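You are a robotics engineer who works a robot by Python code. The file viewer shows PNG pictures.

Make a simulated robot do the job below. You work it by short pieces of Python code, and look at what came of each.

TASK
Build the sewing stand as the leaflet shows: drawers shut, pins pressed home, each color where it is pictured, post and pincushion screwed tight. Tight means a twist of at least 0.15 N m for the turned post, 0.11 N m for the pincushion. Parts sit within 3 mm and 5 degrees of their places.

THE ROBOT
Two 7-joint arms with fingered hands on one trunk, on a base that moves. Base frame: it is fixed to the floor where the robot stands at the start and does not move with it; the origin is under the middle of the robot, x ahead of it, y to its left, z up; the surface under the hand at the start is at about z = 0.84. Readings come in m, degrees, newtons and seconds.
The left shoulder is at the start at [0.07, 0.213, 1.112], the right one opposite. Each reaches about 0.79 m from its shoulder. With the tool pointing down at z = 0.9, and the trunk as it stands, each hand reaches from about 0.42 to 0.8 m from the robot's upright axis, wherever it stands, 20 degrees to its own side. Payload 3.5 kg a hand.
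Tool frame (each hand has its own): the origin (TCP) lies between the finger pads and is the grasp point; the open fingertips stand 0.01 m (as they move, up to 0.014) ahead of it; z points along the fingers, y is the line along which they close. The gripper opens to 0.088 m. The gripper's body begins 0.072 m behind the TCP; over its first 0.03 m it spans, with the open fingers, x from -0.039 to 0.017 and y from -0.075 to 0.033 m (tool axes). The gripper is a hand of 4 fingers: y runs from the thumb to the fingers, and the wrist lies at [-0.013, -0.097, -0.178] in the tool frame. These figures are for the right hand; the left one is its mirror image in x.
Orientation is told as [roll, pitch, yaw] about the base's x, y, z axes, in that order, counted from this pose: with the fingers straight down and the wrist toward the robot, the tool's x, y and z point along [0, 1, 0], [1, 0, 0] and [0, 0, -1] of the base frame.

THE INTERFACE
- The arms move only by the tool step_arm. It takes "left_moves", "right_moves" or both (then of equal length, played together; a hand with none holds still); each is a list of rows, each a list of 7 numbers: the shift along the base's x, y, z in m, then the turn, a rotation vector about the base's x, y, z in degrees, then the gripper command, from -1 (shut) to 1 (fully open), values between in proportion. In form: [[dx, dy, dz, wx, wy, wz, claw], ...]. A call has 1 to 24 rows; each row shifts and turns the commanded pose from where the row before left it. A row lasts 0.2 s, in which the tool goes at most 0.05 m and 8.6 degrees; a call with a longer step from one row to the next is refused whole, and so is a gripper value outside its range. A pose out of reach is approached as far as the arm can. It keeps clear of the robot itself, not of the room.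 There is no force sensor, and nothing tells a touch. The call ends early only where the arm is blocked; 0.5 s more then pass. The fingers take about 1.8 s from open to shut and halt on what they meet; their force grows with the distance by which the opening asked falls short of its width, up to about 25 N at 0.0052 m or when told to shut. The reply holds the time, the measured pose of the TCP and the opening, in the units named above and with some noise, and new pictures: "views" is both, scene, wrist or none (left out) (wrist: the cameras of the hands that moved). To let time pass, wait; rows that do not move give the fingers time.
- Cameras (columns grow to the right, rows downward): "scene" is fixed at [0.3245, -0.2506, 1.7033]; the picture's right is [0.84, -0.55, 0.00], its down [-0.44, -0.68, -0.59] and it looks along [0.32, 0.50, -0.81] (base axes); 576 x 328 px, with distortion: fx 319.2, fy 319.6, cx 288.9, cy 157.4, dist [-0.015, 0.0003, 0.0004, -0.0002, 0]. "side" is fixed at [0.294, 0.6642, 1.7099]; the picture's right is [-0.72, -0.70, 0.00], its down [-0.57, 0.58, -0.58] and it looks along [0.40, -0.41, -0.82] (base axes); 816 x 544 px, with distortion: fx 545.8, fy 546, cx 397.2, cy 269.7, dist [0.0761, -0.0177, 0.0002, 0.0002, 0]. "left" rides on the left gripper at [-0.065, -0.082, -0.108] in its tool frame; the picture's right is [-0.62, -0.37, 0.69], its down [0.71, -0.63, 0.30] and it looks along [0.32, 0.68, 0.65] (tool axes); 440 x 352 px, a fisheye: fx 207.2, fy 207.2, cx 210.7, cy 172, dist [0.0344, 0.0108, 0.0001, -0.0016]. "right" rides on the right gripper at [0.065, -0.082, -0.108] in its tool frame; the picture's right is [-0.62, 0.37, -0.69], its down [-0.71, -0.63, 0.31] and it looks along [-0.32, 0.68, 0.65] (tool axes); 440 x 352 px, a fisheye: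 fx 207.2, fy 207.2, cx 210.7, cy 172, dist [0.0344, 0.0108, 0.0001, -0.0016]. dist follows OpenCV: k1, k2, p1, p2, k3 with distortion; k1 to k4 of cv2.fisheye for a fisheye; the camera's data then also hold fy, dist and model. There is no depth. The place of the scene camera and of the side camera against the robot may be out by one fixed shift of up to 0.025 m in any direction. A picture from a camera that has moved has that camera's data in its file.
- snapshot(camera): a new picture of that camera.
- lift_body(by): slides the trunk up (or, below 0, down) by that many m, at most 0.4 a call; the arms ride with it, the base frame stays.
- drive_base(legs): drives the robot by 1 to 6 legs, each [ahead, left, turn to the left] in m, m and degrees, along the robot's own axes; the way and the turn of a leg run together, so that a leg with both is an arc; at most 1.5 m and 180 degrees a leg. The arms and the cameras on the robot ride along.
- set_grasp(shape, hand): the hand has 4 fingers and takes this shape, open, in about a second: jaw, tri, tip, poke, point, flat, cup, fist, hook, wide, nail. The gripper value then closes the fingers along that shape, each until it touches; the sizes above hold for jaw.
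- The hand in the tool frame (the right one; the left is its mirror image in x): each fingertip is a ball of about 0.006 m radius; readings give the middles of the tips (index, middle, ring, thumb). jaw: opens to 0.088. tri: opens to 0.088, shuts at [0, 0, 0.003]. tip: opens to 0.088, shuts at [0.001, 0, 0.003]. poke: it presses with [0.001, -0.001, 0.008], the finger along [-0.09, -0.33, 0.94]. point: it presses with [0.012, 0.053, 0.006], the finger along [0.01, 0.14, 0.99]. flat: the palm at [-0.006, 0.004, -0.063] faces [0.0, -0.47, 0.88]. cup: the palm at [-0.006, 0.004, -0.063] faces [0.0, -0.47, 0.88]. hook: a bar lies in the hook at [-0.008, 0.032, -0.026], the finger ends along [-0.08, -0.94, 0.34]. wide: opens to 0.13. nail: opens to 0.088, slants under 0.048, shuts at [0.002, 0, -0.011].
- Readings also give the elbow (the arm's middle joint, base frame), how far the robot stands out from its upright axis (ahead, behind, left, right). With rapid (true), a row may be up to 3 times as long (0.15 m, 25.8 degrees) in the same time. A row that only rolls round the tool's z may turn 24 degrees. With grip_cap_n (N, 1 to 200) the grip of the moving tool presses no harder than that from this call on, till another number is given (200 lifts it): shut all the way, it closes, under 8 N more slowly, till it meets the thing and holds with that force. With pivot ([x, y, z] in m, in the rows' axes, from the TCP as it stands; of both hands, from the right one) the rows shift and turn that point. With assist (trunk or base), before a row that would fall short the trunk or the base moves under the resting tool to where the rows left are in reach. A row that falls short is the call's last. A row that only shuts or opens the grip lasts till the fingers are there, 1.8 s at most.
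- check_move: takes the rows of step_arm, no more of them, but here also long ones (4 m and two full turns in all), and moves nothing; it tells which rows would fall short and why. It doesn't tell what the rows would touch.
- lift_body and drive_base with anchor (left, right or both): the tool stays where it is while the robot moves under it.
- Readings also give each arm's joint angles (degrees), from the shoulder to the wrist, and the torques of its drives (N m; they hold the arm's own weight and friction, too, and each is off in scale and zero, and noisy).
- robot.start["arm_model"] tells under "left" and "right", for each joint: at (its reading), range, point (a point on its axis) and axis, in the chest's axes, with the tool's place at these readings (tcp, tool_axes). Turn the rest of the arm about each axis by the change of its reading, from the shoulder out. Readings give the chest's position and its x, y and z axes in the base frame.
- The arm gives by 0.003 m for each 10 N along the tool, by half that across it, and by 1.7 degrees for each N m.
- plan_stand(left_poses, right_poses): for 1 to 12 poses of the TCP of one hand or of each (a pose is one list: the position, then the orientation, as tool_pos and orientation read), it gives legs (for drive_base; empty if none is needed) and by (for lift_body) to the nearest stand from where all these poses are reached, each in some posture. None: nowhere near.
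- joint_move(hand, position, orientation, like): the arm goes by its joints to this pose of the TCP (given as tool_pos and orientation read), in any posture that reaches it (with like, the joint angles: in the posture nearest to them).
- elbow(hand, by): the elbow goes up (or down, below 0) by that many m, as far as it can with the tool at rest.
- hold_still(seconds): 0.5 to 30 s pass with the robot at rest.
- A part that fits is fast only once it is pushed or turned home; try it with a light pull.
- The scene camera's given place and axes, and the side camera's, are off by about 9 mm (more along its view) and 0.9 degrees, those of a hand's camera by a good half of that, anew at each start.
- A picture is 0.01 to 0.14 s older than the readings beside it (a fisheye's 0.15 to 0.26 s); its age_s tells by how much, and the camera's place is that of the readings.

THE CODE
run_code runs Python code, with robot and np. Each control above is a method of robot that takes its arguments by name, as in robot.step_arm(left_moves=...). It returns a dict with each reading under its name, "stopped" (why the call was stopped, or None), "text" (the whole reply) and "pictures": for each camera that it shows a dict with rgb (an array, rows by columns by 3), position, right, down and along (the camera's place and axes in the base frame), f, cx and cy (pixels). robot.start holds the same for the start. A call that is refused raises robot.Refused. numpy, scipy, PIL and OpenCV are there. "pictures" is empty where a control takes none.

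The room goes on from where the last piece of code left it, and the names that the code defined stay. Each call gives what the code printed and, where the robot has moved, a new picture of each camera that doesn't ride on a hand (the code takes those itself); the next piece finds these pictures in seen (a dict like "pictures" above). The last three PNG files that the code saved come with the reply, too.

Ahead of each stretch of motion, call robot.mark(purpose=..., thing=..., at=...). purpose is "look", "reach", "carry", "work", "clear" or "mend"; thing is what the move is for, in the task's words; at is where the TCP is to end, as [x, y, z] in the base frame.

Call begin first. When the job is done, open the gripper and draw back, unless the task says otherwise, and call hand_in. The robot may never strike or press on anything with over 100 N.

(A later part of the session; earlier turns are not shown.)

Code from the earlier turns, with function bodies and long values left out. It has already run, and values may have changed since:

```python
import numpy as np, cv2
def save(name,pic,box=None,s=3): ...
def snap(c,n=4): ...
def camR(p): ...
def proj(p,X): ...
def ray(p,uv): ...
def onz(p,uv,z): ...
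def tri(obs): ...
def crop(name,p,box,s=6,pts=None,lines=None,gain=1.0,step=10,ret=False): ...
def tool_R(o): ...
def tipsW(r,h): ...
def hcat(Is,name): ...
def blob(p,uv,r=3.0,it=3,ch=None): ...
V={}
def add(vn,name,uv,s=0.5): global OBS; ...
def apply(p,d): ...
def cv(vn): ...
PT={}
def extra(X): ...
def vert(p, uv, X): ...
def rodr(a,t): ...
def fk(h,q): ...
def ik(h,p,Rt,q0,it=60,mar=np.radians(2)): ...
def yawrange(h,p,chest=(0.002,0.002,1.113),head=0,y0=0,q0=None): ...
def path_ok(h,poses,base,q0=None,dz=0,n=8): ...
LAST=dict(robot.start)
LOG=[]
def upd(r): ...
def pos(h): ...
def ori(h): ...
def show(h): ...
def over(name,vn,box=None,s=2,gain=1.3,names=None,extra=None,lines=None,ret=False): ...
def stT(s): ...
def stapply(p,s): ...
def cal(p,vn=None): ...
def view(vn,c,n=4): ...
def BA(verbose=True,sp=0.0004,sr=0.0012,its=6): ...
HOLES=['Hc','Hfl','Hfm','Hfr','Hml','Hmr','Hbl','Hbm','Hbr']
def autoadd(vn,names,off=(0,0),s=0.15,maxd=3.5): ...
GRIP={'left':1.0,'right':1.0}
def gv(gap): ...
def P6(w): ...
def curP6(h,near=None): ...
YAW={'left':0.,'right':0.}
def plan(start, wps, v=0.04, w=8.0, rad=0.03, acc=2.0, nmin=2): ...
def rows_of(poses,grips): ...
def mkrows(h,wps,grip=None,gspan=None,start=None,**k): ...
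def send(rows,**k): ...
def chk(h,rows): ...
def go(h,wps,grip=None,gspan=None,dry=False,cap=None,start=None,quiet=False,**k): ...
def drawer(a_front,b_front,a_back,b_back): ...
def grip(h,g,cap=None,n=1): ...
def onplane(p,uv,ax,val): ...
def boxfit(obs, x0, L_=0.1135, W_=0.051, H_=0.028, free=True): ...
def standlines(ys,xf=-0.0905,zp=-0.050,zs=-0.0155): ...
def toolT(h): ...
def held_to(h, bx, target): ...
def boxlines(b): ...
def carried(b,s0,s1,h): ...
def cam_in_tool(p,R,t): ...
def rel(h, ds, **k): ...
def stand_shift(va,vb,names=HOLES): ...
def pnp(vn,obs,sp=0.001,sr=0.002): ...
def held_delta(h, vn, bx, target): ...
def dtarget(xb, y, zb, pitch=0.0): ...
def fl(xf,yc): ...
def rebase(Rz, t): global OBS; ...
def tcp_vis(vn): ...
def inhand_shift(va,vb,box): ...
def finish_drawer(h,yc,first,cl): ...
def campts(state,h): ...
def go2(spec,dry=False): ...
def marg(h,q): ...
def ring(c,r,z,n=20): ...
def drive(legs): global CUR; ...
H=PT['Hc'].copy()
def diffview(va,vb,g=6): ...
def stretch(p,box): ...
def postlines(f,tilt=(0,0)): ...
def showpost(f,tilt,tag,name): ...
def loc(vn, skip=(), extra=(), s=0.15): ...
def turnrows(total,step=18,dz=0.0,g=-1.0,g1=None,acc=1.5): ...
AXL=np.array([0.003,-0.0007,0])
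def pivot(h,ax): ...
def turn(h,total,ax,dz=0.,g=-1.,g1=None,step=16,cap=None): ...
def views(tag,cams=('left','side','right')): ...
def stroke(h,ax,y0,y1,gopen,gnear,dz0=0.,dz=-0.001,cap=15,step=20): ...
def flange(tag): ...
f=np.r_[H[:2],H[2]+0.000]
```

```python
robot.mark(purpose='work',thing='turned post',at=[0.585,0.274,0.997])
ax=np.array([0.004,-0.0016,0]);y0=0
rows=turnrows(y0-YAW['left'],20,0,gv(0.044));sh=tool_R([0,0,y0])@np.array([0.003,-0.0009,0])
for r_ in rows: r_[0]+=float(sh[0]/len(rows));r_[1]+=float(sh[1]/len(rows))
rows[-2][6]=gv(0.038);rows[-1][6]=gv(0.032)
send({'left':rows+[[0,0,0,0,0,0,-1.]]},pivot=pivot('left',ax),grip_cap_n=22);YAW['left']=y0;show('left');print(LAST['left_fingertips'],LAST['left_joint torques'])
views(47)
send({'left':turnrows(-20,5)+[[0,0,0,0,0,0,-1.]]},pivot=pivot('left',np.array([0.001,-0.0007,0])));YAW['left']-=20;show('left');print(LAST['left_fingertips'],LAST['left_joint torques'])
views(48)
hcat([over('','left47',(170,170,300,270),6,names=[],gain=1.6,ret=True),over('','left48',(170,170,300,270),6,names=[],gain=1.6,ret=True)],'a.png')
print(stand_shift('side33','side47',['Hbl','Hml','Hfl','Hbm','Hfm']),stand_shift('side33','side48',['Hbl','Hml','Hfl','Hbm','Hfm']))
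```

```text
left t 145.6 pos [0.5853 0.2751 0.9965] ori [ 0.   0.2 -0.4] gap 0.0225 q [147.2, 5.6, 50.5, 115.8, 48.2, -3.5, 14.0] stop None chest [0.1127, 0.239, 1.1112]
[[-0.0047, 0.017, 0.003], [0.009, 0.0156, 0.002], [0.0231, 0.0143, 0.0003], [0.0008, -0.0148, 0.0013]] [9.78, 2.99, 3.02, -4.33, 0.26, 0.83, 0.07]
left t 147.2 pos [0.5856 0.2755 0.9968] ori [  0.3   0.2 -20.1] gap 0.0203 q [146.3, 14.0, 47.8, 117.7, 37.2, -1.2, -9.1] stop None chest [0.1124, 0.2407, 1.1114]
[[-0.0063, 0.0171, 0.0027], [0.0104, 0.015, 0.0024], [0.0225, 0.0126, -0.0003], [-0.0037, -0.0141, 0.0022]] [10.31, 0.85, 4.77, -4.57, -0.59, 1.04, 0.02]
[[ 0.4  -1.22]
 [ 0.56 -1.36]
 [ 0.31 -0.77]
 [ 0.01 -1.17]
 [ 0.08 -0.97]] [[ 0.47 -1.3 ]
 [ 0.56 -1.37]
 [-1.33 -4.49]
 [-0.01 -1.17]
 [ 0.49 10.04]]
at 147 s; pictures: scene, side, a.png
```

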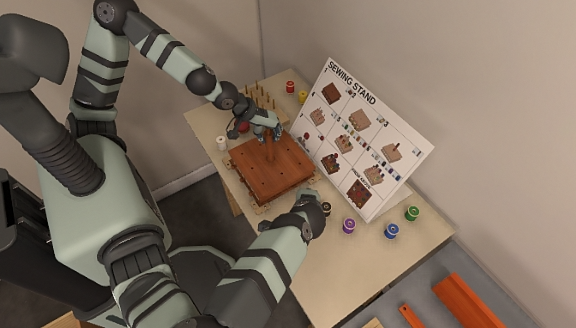

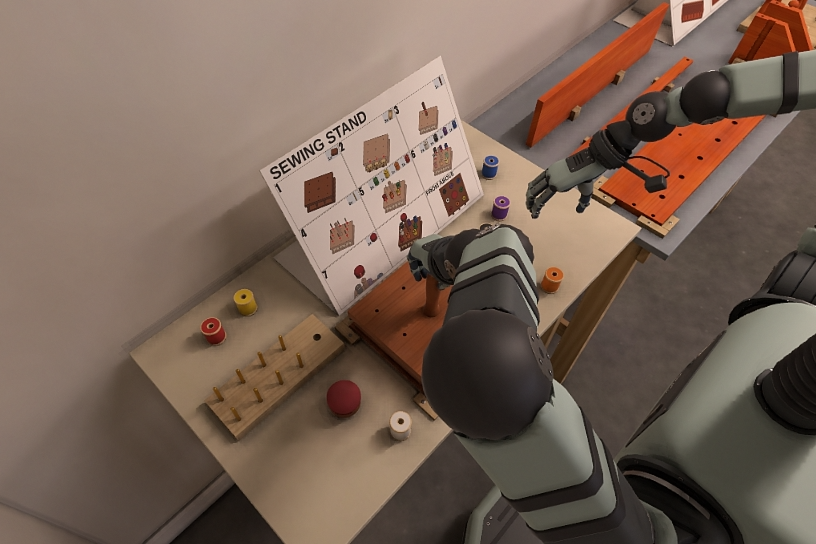

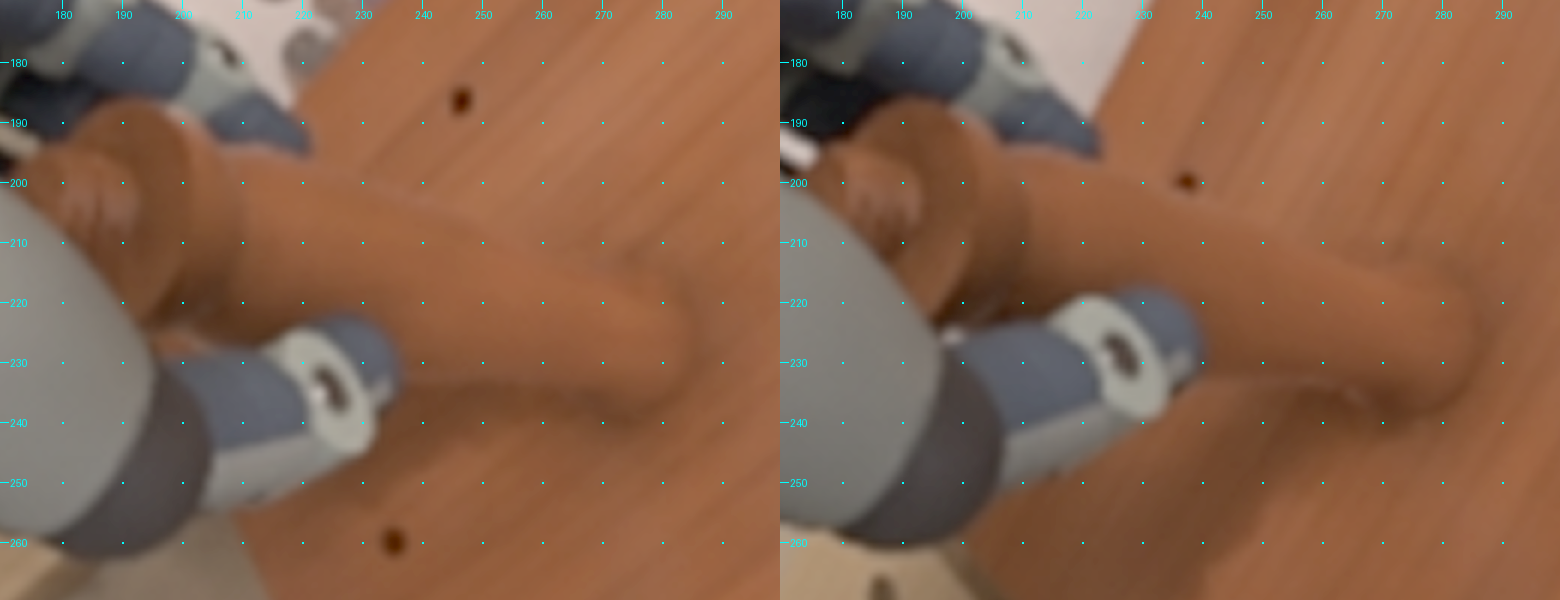

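```python
import inspect
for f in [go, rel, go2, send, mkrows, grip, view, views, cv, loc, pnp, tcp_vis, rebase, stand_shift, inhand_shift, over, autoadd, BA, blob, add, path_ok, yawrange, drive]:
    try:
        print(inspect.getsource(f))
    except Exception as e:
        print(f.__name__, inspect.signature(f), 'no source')
```

```text
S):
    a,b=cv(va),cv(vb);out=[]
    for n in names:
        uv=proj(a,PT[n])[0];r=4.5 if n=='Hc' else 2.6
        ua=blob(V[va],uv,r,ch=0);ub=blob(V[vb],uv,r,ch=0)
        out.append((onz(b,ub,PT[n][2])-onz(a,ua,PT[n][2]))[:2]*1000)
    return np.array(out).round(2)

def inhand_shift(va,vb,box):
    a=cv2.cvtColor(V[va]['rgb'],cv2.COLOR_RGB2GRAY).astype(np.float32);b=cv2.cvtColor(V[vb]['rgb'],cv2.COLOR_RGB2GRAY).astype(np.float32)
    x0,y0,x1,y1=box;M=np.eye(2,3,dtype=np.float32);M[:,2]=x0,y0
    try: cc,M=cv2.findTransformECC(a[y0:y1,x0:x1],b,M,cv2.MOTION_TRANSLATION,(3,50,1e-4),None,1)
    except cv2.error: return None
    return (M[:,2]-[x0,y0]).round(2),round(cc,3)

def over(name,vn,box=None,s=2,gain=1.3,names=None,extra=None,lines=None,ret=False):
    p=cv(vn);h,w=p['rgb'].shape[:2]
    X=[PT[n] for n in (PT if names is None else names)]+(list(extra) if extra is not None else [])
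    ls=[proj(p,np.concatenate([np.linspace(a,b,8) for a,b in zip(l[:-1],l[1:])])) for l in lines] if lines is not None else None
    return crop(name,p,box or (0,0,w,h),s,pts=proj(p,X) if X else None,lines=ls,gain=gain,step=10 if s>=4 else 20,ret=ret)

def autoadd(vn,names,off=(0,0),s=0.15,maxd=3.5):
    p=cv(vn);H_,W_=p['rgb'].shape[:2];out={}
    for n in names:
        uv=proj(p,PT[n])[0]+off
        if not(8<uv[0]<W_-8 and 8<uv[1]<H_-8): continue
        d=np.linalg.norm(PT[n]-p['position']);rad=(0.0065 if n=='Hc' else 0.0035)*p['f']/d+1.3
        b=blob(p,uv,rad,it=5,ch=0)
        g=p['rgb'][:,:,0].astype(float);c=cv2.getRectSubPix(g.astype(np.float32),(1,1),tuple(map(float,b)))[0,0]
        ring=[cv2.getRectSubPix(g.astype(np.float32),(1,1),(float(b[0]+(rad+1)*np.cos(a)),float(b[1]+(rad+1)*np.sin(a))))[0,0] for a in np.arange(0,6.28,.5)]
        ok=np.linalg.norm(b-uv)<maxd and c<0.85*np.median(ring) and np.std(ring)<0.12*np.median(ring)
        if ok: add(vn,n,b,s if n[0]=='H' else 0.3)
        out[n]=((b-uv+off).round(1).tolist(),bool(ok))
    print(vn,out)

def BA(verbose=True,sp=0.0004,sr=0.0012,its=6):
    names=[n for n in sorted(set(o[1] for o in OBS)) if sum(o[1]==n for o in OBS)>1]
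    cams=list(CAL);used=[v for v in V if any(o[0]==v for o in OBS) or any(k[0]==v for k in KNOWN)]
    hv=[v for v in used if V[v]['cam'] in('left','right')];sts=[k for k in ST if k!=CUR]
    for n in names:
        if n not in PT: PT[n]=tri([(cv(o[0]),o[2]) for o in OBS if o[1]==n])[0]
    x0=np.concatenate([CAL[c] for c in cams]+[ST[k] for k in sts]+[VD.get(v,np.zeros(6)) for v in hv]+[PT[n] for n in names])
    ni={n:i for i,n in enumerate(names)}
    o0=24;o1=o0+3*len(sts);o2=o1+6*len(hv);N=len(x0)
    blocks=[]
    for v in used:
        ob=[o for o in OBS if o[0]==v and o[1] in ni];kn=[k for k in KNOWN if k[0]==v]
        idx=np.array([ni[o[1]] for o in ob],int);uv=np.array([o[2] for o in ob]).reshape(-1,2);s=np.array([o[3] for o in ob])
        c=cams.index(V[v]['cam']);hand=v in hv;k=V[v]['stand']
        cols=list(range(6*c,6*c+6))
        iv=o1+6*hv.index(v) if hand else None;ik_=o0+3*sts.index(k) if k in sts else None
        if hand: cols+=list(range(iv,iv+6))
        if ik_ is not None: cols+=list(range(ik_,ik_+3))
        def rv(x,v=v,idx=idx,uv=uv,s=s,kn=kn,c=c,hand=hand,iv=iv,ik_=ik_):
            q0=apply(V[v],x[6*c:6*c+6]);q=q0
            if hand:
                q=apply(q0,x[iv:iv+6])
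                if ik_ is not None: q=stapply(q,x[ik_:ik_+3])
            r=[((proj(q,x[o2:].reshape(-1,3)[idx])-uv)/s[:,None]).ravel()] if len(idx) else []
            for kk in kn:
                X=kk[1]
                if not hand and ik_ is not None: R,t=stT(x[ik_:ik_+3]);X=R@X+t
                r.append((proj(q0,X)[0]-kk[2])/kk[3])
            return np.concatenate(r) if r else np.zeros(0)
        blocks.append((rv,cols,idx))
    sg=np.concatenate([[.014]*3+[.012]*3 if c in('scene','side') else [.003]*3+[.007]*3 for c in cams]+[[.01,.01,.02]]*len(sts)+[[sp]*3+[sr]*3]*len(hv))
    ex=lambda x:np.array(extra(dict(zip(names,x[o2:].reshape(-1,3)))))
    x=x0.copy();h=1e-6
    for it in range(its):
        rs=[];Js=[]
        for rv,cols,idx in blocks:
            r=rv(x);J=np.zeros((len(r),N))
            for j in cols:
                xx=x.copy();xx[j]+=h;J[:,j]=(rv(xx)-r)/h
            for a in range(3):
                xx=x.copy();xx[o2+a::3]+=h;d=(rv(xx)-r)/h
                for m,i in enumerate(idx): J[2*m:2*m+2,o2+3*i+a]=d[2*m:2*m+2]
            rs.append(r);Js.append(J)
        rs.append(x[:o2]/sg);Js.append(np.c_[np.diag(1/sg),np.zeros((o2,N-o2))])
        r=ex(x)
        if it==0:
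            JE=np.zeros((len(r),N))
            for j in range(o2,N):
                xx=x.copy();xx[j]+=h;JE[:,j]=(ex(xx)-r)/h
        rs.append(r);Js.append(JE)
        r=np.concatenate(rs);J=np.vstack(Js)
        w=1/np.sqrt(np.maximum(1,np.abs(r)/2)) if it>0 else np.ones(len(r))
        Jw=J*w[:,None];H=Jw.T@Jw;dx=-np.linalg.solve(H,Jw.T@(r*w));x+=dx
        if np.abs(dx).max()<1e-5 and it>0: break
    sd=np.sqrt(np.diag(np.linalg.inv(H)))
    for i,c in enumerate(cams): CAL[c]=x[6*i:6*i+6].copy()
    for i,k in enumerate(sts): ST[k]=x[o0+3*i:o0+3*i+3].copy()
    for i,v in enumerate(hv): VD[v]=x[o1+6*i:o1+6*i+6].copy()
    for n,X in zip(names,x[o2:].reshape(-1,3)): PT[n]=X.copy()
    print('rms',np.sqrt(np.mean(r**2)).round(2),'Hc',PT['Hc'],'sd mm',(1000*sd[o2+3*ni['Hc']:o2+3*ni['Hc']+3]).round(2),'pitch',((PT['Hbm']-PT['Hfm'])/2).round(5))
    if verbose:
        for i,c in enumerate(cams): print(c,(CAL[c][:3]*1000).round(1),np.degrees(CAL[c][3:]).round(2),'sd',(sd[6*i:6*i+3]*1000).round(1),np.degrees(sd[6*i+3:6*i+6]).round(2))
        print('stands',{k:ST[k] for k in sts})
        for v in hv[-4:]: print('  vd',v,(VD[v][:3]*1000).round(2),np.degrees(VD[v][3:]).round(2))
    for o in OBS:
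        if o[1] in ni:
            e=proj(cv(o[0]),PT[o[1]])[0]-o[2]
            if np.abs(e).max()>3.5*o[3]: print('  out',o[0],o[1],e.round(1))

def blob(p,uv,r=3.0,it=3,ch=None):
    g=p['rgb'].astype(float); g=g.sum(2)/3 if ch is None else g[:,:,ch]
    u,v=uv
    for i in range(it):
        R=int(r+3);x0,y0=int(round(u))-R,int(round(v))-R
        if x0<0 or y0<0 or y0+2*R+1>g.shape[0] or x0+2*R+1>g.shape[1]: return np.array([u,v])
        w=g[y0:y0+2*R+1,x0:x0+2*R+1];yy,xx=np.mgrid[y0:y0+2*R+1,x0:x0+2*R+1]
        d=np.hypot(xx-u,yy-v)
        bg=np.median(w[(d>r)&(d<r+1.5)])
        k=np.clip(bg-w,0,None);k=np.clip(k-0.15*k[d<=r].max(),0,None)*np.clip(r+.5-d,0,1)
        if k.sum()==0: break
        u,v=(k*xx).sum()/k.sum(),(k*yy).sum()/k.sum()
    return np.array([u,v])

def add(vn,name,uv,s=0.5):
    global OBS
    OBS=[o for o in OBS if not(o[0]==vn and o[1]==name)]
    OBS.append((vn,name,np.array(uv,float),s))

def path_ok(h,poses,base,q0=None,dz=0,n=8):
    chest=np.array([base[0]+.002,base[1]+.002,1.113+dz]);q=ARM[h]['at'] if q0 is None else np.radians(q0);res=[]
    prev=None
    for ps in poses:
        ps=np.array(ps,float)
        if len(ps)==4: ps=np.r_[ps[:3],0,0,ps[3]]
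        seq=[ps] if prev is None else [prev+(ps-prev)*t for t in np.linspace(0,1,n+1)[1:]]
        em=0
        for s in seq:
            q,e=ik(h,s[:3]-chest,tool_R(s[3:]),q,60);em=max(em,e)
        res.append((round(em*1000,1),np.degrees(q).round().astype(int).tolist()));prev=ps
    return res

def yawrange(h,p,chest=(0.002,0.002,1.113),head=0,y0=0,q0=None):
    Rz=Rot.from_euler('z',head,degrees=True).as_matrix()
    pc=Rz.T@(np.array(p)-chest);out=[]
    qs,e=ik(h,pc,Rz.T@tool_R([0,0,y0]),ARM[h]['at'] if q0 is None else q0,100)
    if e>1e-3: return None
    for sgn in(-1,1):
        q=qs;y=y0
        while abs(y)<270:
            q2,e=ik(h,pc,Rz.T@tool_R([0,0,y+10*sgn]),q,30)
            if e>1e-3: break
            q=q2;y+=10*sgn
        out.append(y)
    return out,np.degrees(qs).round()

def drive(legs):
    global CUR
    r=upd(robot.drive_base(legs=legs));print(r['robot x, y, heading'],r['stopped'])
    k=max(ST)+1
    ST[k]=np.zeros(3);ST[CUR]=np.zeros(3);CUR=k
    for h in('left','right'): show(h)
at 147 s; pictures: none, as the robot has not moved
```

```python
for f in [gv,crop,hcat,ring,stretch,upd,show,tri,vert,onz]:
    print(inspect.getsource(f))
views(49)
view('scene49','scene')
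print([k for k in V if k.startswith('s')])
over('a.png','side49',s=1.5,names=HOLES)
over('b.png','scene49',s=2,names=HOLES)
over('c.png','right49',s=2,names=HOLES)
```

```text
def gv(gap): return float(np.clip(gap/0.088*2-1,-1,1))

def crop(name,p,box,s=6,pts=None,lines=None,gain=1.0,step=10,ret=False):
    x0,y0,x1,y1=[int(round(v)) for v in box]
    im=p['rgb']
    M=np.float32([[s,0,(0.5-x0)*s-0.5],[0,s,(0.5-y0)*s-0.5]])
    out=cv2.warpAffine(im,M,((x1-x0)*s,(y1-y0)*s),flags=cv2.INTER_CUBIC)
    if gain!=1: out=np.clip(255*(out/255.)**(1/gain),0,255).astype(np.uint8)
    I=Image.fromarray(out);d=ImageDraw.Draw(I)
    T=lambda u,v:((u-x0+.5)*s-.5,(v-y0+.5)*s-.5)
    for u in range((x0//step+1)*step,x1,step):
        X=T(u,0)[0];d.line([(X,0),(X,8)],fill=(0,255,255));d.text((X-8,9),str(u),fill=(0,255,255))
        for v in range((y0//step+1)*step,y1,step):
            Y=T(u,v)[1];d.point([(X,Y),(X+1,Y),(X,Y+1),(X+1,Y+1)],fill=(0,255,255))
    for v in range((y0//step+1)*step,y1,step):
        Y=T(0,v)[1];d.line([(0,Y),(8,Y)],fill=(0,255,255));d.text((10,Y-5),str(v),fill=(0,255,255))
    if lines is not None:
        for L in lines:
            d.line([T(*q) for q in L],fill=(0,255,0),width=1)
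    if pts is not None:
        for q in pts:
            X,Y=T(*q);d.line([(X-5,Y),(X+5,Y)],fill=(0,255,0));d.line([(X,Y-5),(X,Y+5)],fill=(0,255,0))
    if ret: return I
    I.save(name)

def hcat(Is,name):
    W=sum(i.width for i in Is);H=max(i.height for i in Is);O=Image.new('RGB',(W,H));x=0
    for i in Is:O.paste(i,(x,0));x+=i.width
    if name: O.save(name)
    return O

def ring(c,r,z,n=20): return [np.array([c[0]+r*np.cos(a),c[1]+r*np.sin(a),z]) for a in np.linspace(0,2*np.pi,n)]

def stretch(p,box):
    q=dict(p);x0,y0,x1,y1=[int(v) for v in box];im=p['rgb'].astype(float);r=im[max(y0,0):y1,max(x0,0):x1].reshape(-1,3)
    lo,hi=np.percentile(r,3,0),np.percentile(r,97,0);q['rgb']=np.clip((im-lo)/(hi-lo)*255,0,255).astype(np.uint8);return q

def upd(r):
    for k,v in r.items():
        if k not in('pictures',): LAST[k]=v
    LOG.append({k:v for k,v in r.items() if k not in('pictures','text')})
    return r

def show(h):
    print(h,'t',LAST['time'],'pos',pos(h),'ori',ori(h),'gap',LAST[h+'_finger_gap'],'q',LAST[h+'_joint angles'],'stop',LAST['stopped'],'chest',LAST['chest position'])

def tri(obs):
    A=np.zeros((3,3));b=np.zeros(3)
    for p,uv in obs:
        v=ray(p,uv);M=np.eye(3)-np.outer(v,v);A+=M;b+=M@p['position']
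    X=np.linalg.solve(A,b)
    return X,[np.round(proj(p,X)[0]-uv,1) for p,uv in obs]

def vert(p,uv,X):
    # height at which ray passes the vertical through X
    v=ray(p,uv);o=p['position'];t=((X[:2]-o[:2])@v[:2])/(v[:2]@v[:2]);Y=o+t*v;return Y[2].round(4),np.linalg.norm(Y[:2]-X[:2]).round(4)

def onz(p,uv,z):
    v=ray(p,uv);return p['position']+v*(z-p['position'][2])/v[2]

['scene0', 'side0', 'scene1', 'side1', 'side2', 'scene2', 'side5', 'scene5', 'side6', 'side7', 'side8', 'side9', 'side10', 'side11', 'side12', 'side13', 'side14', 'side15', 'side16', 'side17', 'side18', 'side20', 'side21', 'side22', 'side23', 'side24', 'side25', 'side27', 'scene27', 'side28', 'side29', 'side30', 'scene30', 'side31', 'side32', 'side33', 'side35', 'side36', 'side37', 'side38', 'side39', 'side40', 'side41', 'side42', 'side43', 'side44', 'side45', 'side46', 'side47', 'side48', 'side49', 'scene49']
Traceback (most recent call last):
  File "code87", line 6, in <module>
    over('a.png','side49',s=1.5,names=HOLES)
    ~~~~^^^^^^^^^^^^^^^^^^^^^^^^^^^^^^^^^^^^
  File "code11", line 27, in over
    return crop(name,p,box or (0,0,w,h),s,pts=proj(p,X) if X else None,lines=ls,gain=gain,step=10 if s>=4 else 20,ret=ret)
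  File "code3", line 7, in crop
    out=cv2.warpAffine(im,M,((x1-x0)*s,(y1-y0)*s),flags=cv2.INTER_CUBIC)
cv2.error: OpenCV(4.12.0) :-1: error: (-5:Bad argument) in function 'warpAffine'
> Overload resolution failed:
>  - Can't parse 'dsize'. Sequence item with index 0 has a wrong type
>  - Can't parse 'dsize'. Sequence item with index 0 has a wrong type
at 147 s; pictures: none, as the robot has not moved
```

```python
over('a.png','side49',s=2,names=HOLES)
over('b.png','scene49',s=2,names=HOLES)
over('c.png','right49',s=2,names=HOLES)
```

```text
at 147 s; pictures: a.png, b.png, c.png
```

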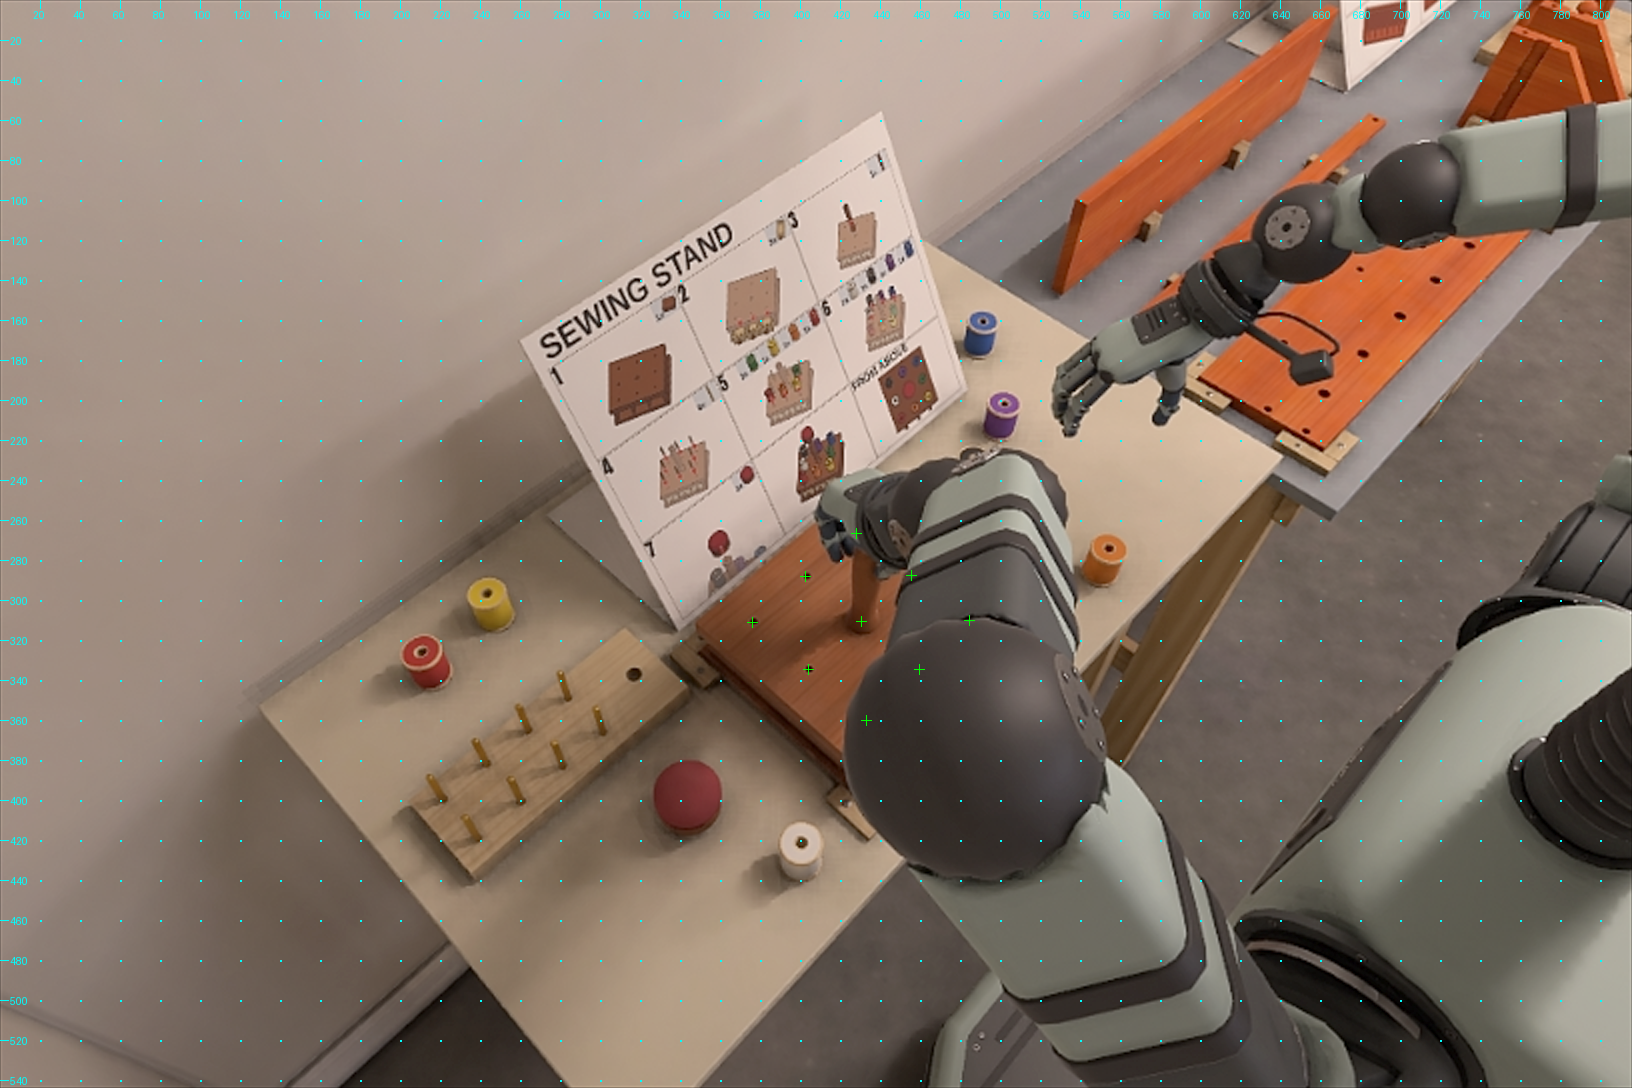

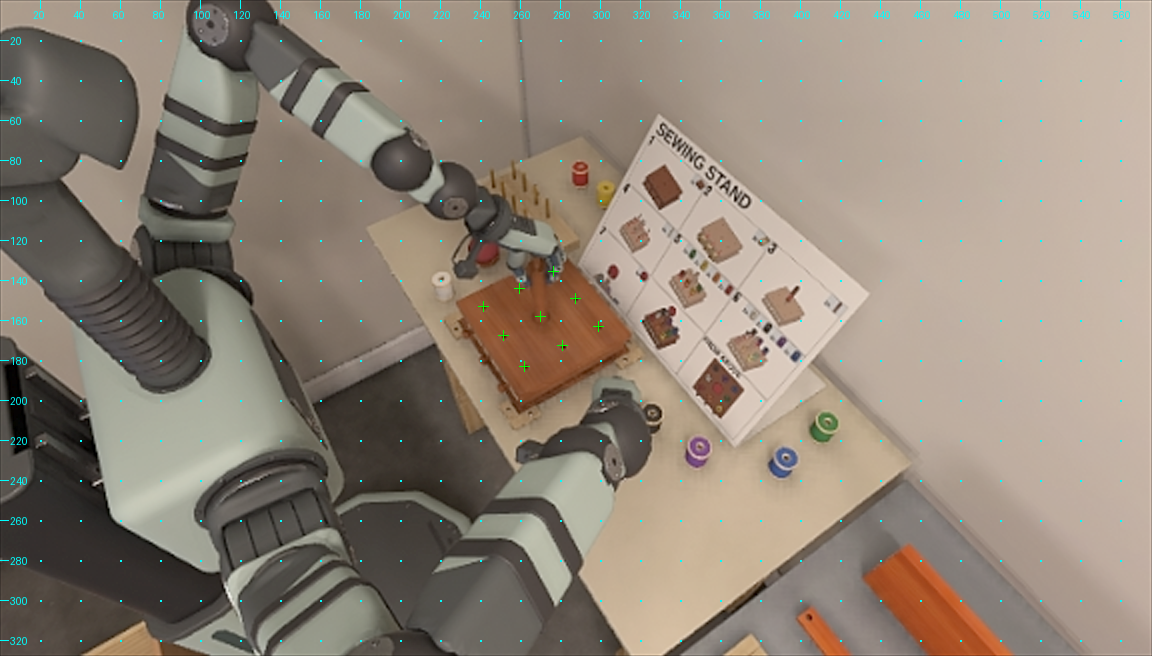

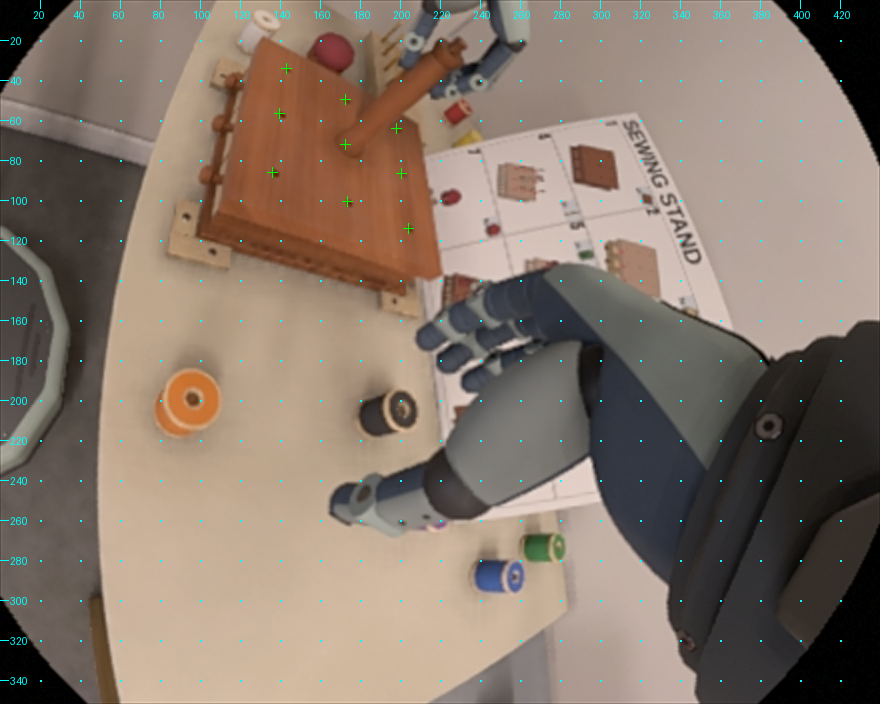

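```python
print({k:PT[k].round(4).tolist() for k in PT if k[0] in 'qQ'})
robot.mark(purpose='clear',thing='post',at=[0.5856,0.2755,1.06])
r=upd(robot.set_grasp(shape='tri',hand='left'));GRIP['left']=1.0;show('left');print(LAST['left_fingertips'])
Q=PT['Q8']
go('left',[(0.586,0.277,1.062,-20),(0.66,0.45,1.03,0),(Q[0]+.001,Q[1]-0.000,0.935,0)],grip=gv(0.022),gspan=(1,2.6),dry=True)
```

```text
{'Q1': [0.7267, 0.6141, 0.9064], 'Q2': [0.7268, 0.5724, 0.9065], 'Q3': [0.7268, 0.5306, 0.9067], 'Q5': [0.681, 0.6139, 0.9065], 'Q6': [0.6809, 0.5722, 0.9066], 'Q7': [0.6814, 0.5308, 0.9066], 'Q8': [0.6813, 0.4887, 0.9067], 'q1': [0.7273, 0.6157, 0.8627], 'q2': [0.7276, 0.5736, 0.8624], 'q3': [0.7276, 0.5315, 0.8624], 'q4': [0.7277, 0.4892, 0.8624], 'q5': [0.6809, 0.6155, 0.8626], 'q6': [0.6812, 0.5735, 0.8624], 'q7': [0.6813, 0.5313, 0.8624], 'q8': [0.6814, 0.4891, 0.8624], 'Q4': [0.727, 0.4889, 0.9066]}
left t 148.1 pos [0.5873 0.2739 0.9974] ori [  0.2   0.2 -20.3] gap 0.0799 q [146.1, 14.1, 47.7, 117.5, 36.9, -1.1, -9.5] stop None chest [0.1136, 0.2395, 1.1114]
[[-0.0067, 0.0462, 0.003], [0.0079, 0.0453, 0.0046], [0.0212, -0.0068, -0.0429], [0.0005, -0.0479, 0.0024]]
11 every row is in reach
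left fingertips at the last pose, as now bent (base frame): [[0.729, 0.482, 0.932], [0.73, 0.496, 0.931], [0.675, 0.51, 0.979], [0.633, 0.489, 0.933]]
at 148 s; pictures: scene, side
```

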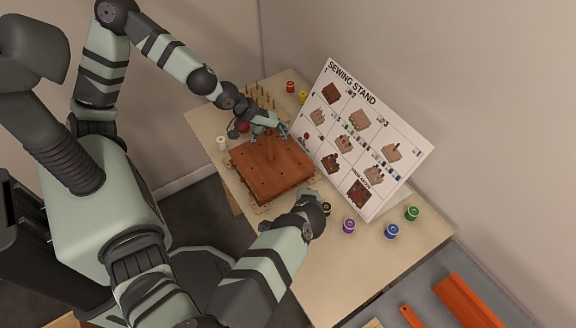

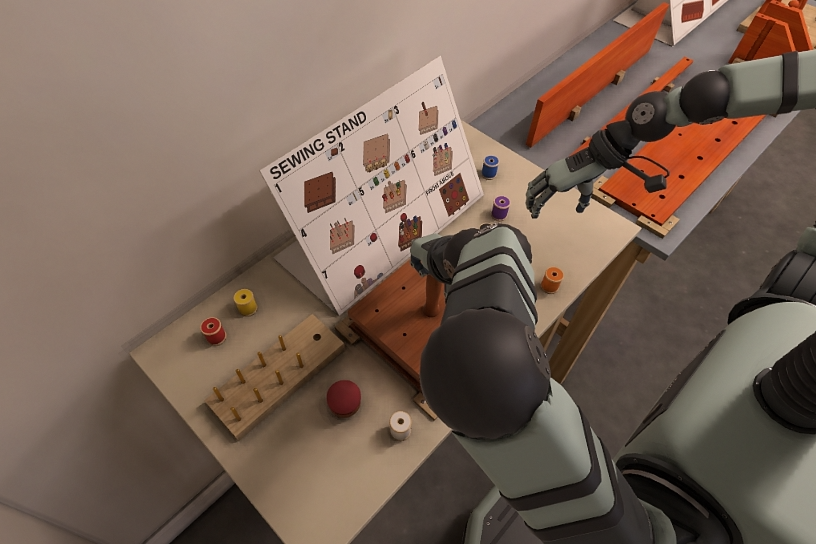

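```python
robot.mark(purpose='reach',thing='pin',at=[0.681,0.489,0.897])
Q=PT['Q8']
go('left',[(0.587,0.275,1.066,-20),(0.66,0.45,1.04,0),(Q[0]+.001,Q[1]-0.000,0.932,0)],grip=gv(0.022),gspan=(1,2.6))
print(LAST['left_fingertips'])
views(50)
over('a.png','left50',s=3,names=[n for n in PT if n[0] in 'qQH'])
over('b.png','side50',box=(180,230,520,460),s=4,names=[n for n in PT if n[0] in 'qQH'])
```

```text
left t 151.5 pos [0.6827 0.4897 0.9319] ori [-0.3 -0.3  0. ] gap 0.0222 q [136.6, 34.1, 28.3, 103.7, 33.1, 3.7, -26.8] stop None chest [0.1138, 0.2402, 1.1105]
   err mm [ 0.4  1.  -0.1] rows 11
[[-0.007, 0.0171, 0.0034], [0.0087, 0.0165, 0.0033], [0.021, -0.0059, -0.0472], [-0.0002, -0.0179, 0.0009]]
at 152 s; pictures: scene, side, a.png, b.png
```

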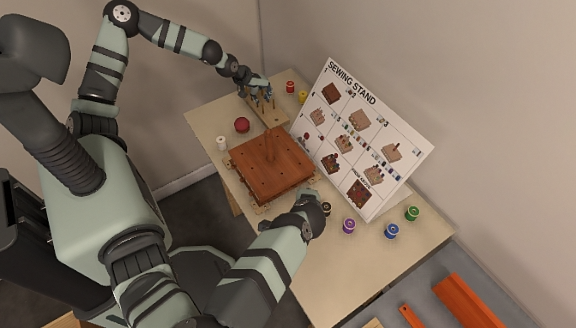

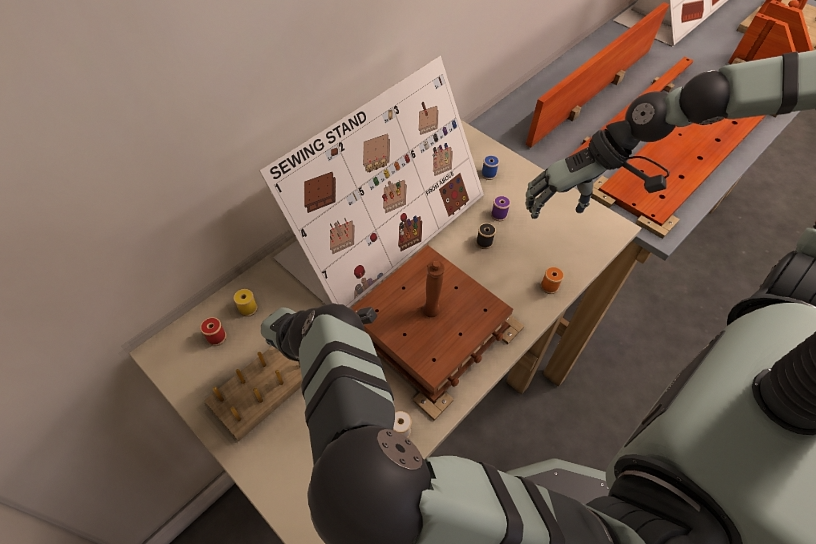

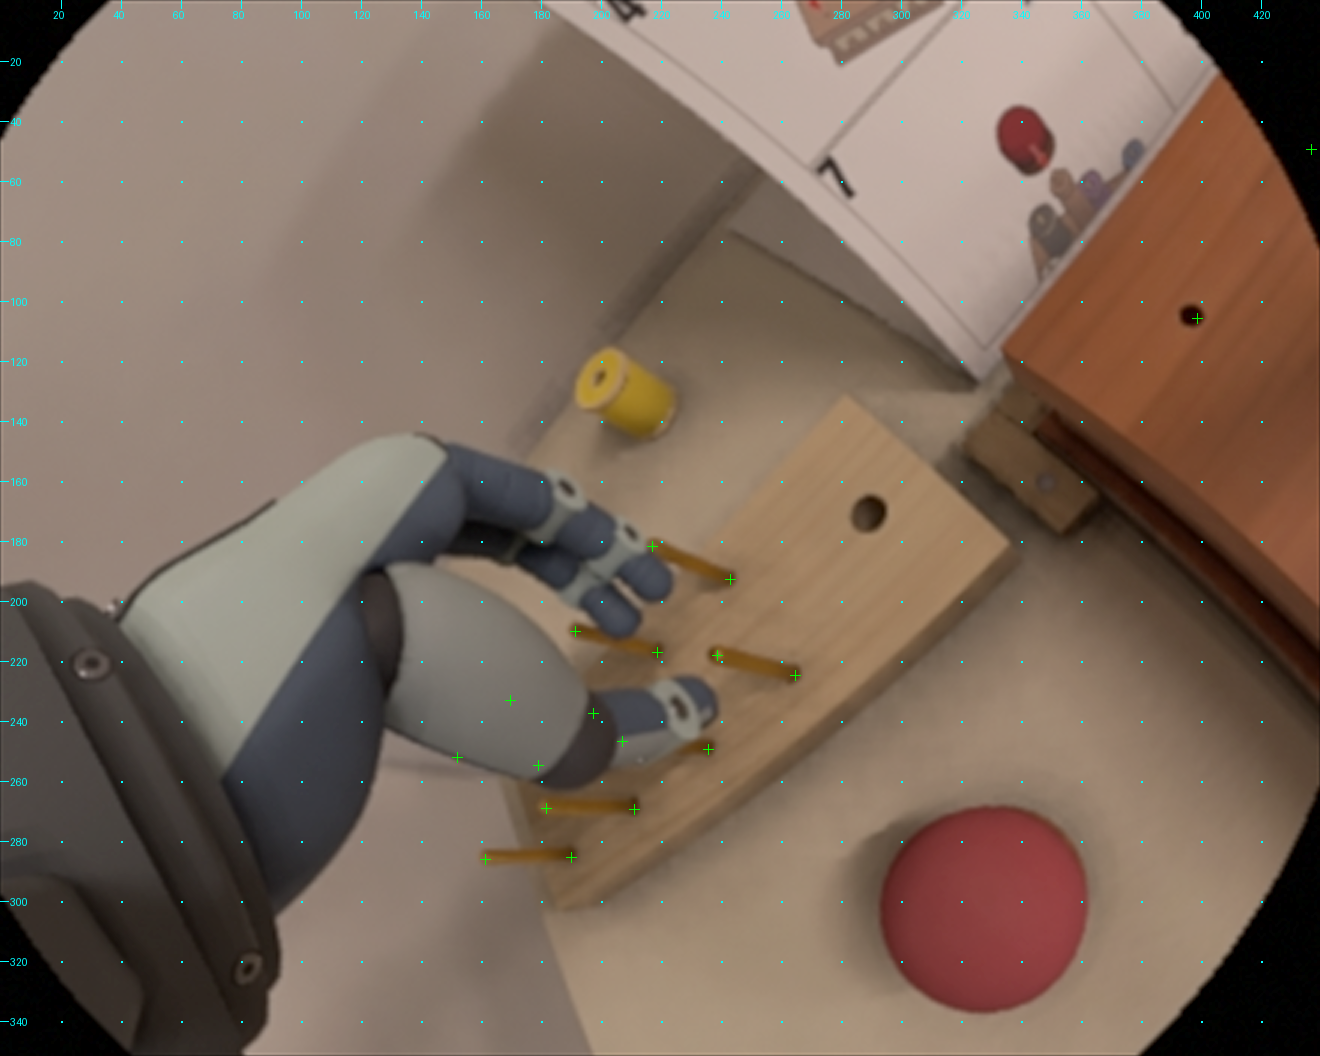

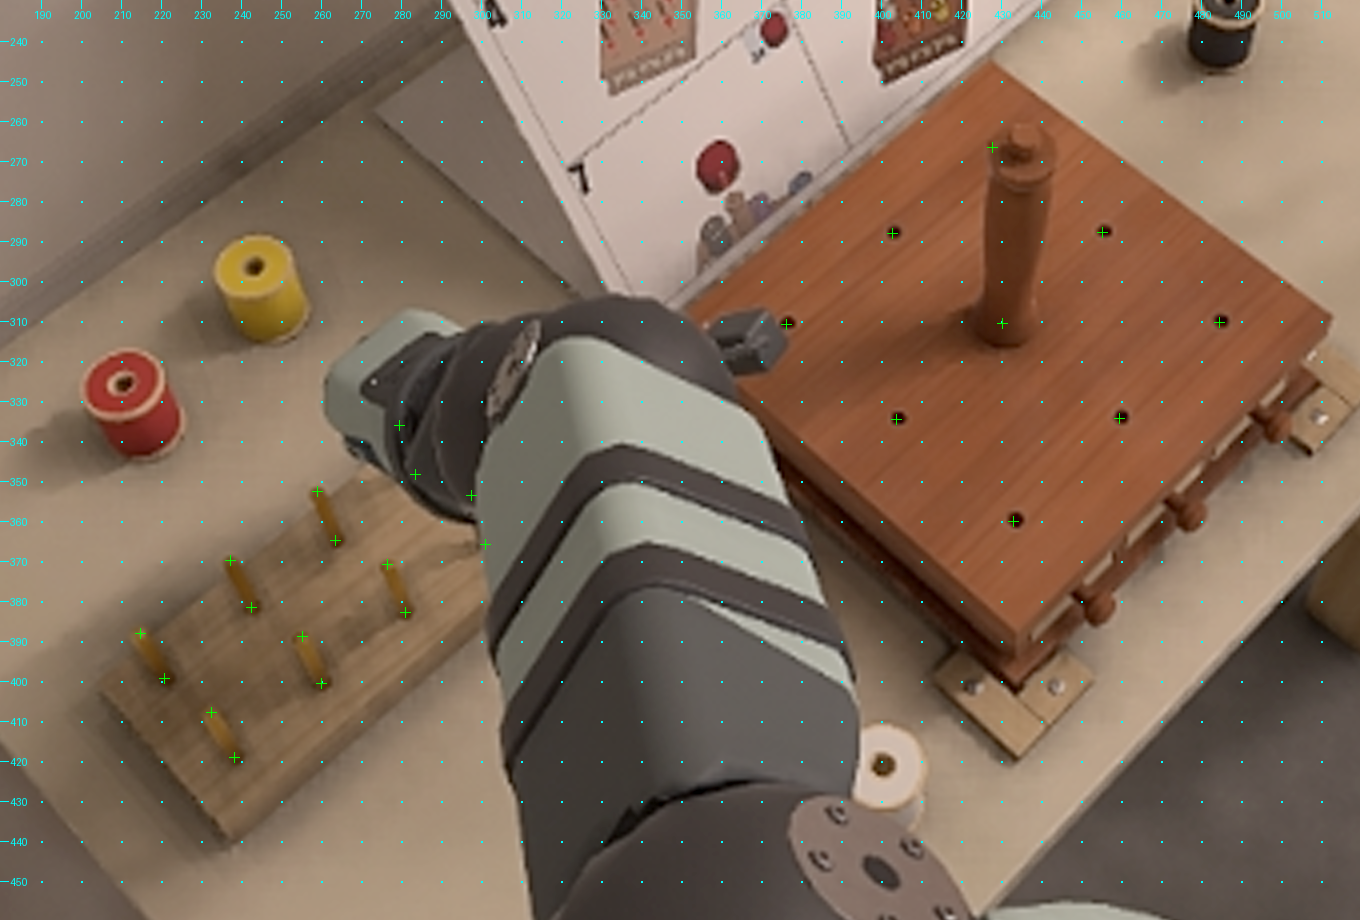

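```python
nm=['Hfl','Hfm','Hfr','Hml','Hmr','Hbm']
d=stand_shift('side33','side50',nm);print(d,d.mean(0))
c=PT['Hc'][:2];A=[];b=[]
for n,e in zip(nm,d):
    r=PT[n][:2]-c;A+=[[1,0,-r[1]],[0,1,r[0]]];b+=list(e/1000)
s=np.linalg.lstsq(np.array(A),np.array(b),rcond=None)[0];print(s[:2]*1000,np.degrees(s[2]),(np.array(A)@s-b)*1000)
SH50=s
for l in LOG[-200:]:
    if 'left_fingertips' in l and l['left_finger_gap']<0.03: print(l['time'],l['left_finger_gap'],l['left_fingertips'])
print(robot.snapshot(camera='left').keys())
print(robot.start['text'][:3000])
```

```text
[[ 0.31 -0.78]
 [ 0.12 -0.98]
 [ 0.07 -0.76]
 [ 0.54 -1.37]
 [ 0.03 -1.12]
 [-0.01 -1.19]] [ 0.1767 -1.0333]
[ 0.1768 -1.1005] -0.17593688130632487 [ 0.0687 -0.1182  0.0562  0.0818 -0.0963 -0.1389 -0.1607  0.2698 -0.0554  0.0189  0.1876 -0.1135]
85.5 0.0193 [[-0.0066, 0.014, 0.0032], [0.0104, 0.0146, 0.0026], [0.0225, 0.0102, -0.0001], [0.0004, -0.0154, 0.0022]]
88.6 0.0192 [[-0.0048, 0.0142, 0.0028], [0.0104, 0.0146, 0.0026], [0.0234, 0.009, 0.0004], [0.0004, -0.0154, 0.0022]]
90.1 0.0186 [[-0.0048, 0.0142, 0.0028], [0.0104, 0.0146, 0.0026], [0.0234, 0.009, 0.0004], [0.0002, -0.0169, 0.002]]
91.1 0.0192 [[-0.0048, 0.0142, 0.0028], [0.0104, 0.0146, 0.0026], [0.0234, 0.009, 0.0004], [0.0002, -0.0169, 0.002]]
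94.4 0.0186 [[-0.0042, 0.0149, 0.0028], [0.0091, 0.0145, 0.0033], [0.0234, 0.009, 0.0004], [-0.001, -0.0174, 0.0016]]
95.1 0.0174 [[-0.0034, 0.0127, 0.0032], [0.0091, 0.0145, 0.0033], [0.0234, 0.009, 0.0004], [-0.001, -0.0174, 0.0016]]
101.0 0.0198 [[-0.0053, 0.0144, 0.0029], [0.01, 0.0145, 0.0036], [0.0228, 0.0098, -0.0003], [-0.001, -0.0174, 0.0016]]
104.3 0.0184 [[-0.0046, 0.0129, 0.0036], [0.0095, 0.0144, 0.0036], [0.0226, 0.0086, -0.0003], [0.0003, -0.0175, 0.0026]]
110.1 0.0186 [[-0.0057, 0.0142, 0.0027], [0.009, 0.0133, 0.0039], [0.0223, 0.0084, 0.0004], [0.0002, -0.0172, 0.002]]
113.9 0.0175 [[-0.0049, 0.0122, 0.0032], [0.009, 0.0133, 0.0039], [0.0223, 0.0084, 0.0004], [-0.0012, -0.0176, 0.0017]]
119.8 0.0189 [[-0.0056, 0.0137, 0.0027], [0.0101, 0.0149, 0.0034], [0.0233, 0.0087, -0.0009], [0.0005, -0.0178, 0.0021]]
123.0 0.0182 [[-0.0059, 0.0129, 0.003], [0.0101, 0.0149, 0.0034], [0.0233, 0.0087, -0.0009], [0.0005, -0.0178, 0.0021]]
128.8 0.0183 [[-0.0062, 0.0118, 0.0035], [0.0099, 0.0134, 0.0032], [0.0233, 0.0077, 0.0002], [0.0001, -0.0179, 0.0021]]
132.1 0.0173 [[-0.0057, 0.0127, 0.0026], [0.0099, 0.0134, 0.0032], [0.0233, 0.0077, 0.0002], [-0.0005, -0.0172, 0.002]]
137.8 0.0173 [[-0.0052, 0.0151, 0.0029], [0.01, 0.0154, 0.0044], [0.0232, 0.0091, 0.0006], [-0.0006, -0.0156, 0.0018]]
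141.1 0.0064 [[-0.0046, 0.0058, 0.0025], [0.0095, 0.0107, 0.0035], [0.023, 0.0053, -0.0012], [-0.0095, 0.0021, -0.0018]]
145.6 0.0225 [[-0.0047, 0.017, 0.003], [0.009, 0.0156, 0.002], [0.0231, 0.0143, 0.0003], [0.0008, -0.0148, 0.0013]]
147.2 0.0203 [[-0.0063, 0.0171, 0.0027], [0.0104, 0.015, 0.0024], [0.0225, 0.0126, -0.0003], [-0.0037, -0.0141, 0.0022]]
151.5 0.0222 [[-0.007, 0.0171, 0.0034], [0.0087, 0.0165, 0.0033], [0.021, -0.0059, -0.0472], [-0.0002, -0.0179, 0.0009]]
dict_keys(['stopped', 'text', 'taken', 'pictures'])
time: 0.0
left_tool_pos: [0.38, 0.4408, 1.1802]
left_orientation: [0.0, 0.2, 0.0]
left_finger_gap: 0.0875
left_shape: jaw
left_fingertips: [[-0.0048, 0.0484, 0.0028], [0.0078, 0.0497, 0.0029], [0.0232, 0.0501, -0.0003], [0.0003, -0.0507, 0.0001]]
left_joint angles: [169.8, -1.1, -68.7, 100.7, -61.3, -38.2, -11.4]
left_joint torques: [4.83, -5.3, -0.48, -4.53, -0.11, 0.43, 0.05]
left_elbow: [0.1337, 0.2318, 1.4006]
right_tool_pos: [0.4611, 0.0041, 1.1709]
right_orientation: [-0.1, 0.1, 0.1]
right_finger_gap: 0.0875
right_shape: jaw
right_fingertips: [[0.0053, 0.0485, 0.0017], [-0.0085, 0.0502, 0.0033], [-0.0228, 0.0498, 0.0003], [0.0, -0.0504, 0.0014]]
right_joint angles: [159.8, 3.2, 61.6, 92.8, 62.1, -31.4, -0.9]
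right_joint torques: [8.43, 2.76, 0.77, -3.7, 0.09, 0.74, 0.01]
right_elbow: [0.1865, -0.2029, 1.3844]
trunk travel left (down, up): [-0.675, 0.165]
robot x, y, heading: [-0.0002, 0.0002, 0.0]
stands out: [0.525, 0.265, 0.495, 0.278]
chest position: [0.0019, 0.0016, 1.1129]
chest axes: [[1.0, 0.0, -0.0021], [0.0, 1.0, -0.0012], [0.0021, 0.0012, 1.0]]
at 152 s; pictures: none, as the robot has not moved
```

```python
rebase(SH50[2],np.array([SH50[0],SH50[1],0]));H=PT['Hc'].copy();print(H)
p=cv('left50')
def pinlines(p,a,b,r=0.0028):
    a=np.array(a);b=np.array(b);n=np.cross(b-a,a-p['position']);n/=np.linalg.norm(n)
    return [[a+n*r,b+n*r],[a-n*r,b-n*r]]
L=[]
for i in range(1,9): L+=pinlines(p,PT['q%d'%i],PT['Q%d'%i])
over('a.png','left50',box=(195,165,305,240),s=12,names=[n for n in PT if n[0] in 'qQ'],lines=L,extra=list(tipsW(LAST,'left')),gain=1.6)
over('b.png','left50',box=(195,165,305,240),s=12,names=[],gain=1.6)
```

```text
[0.5854 0.274  0.9007]
at 152 s; pictures: a.png, b.png
```

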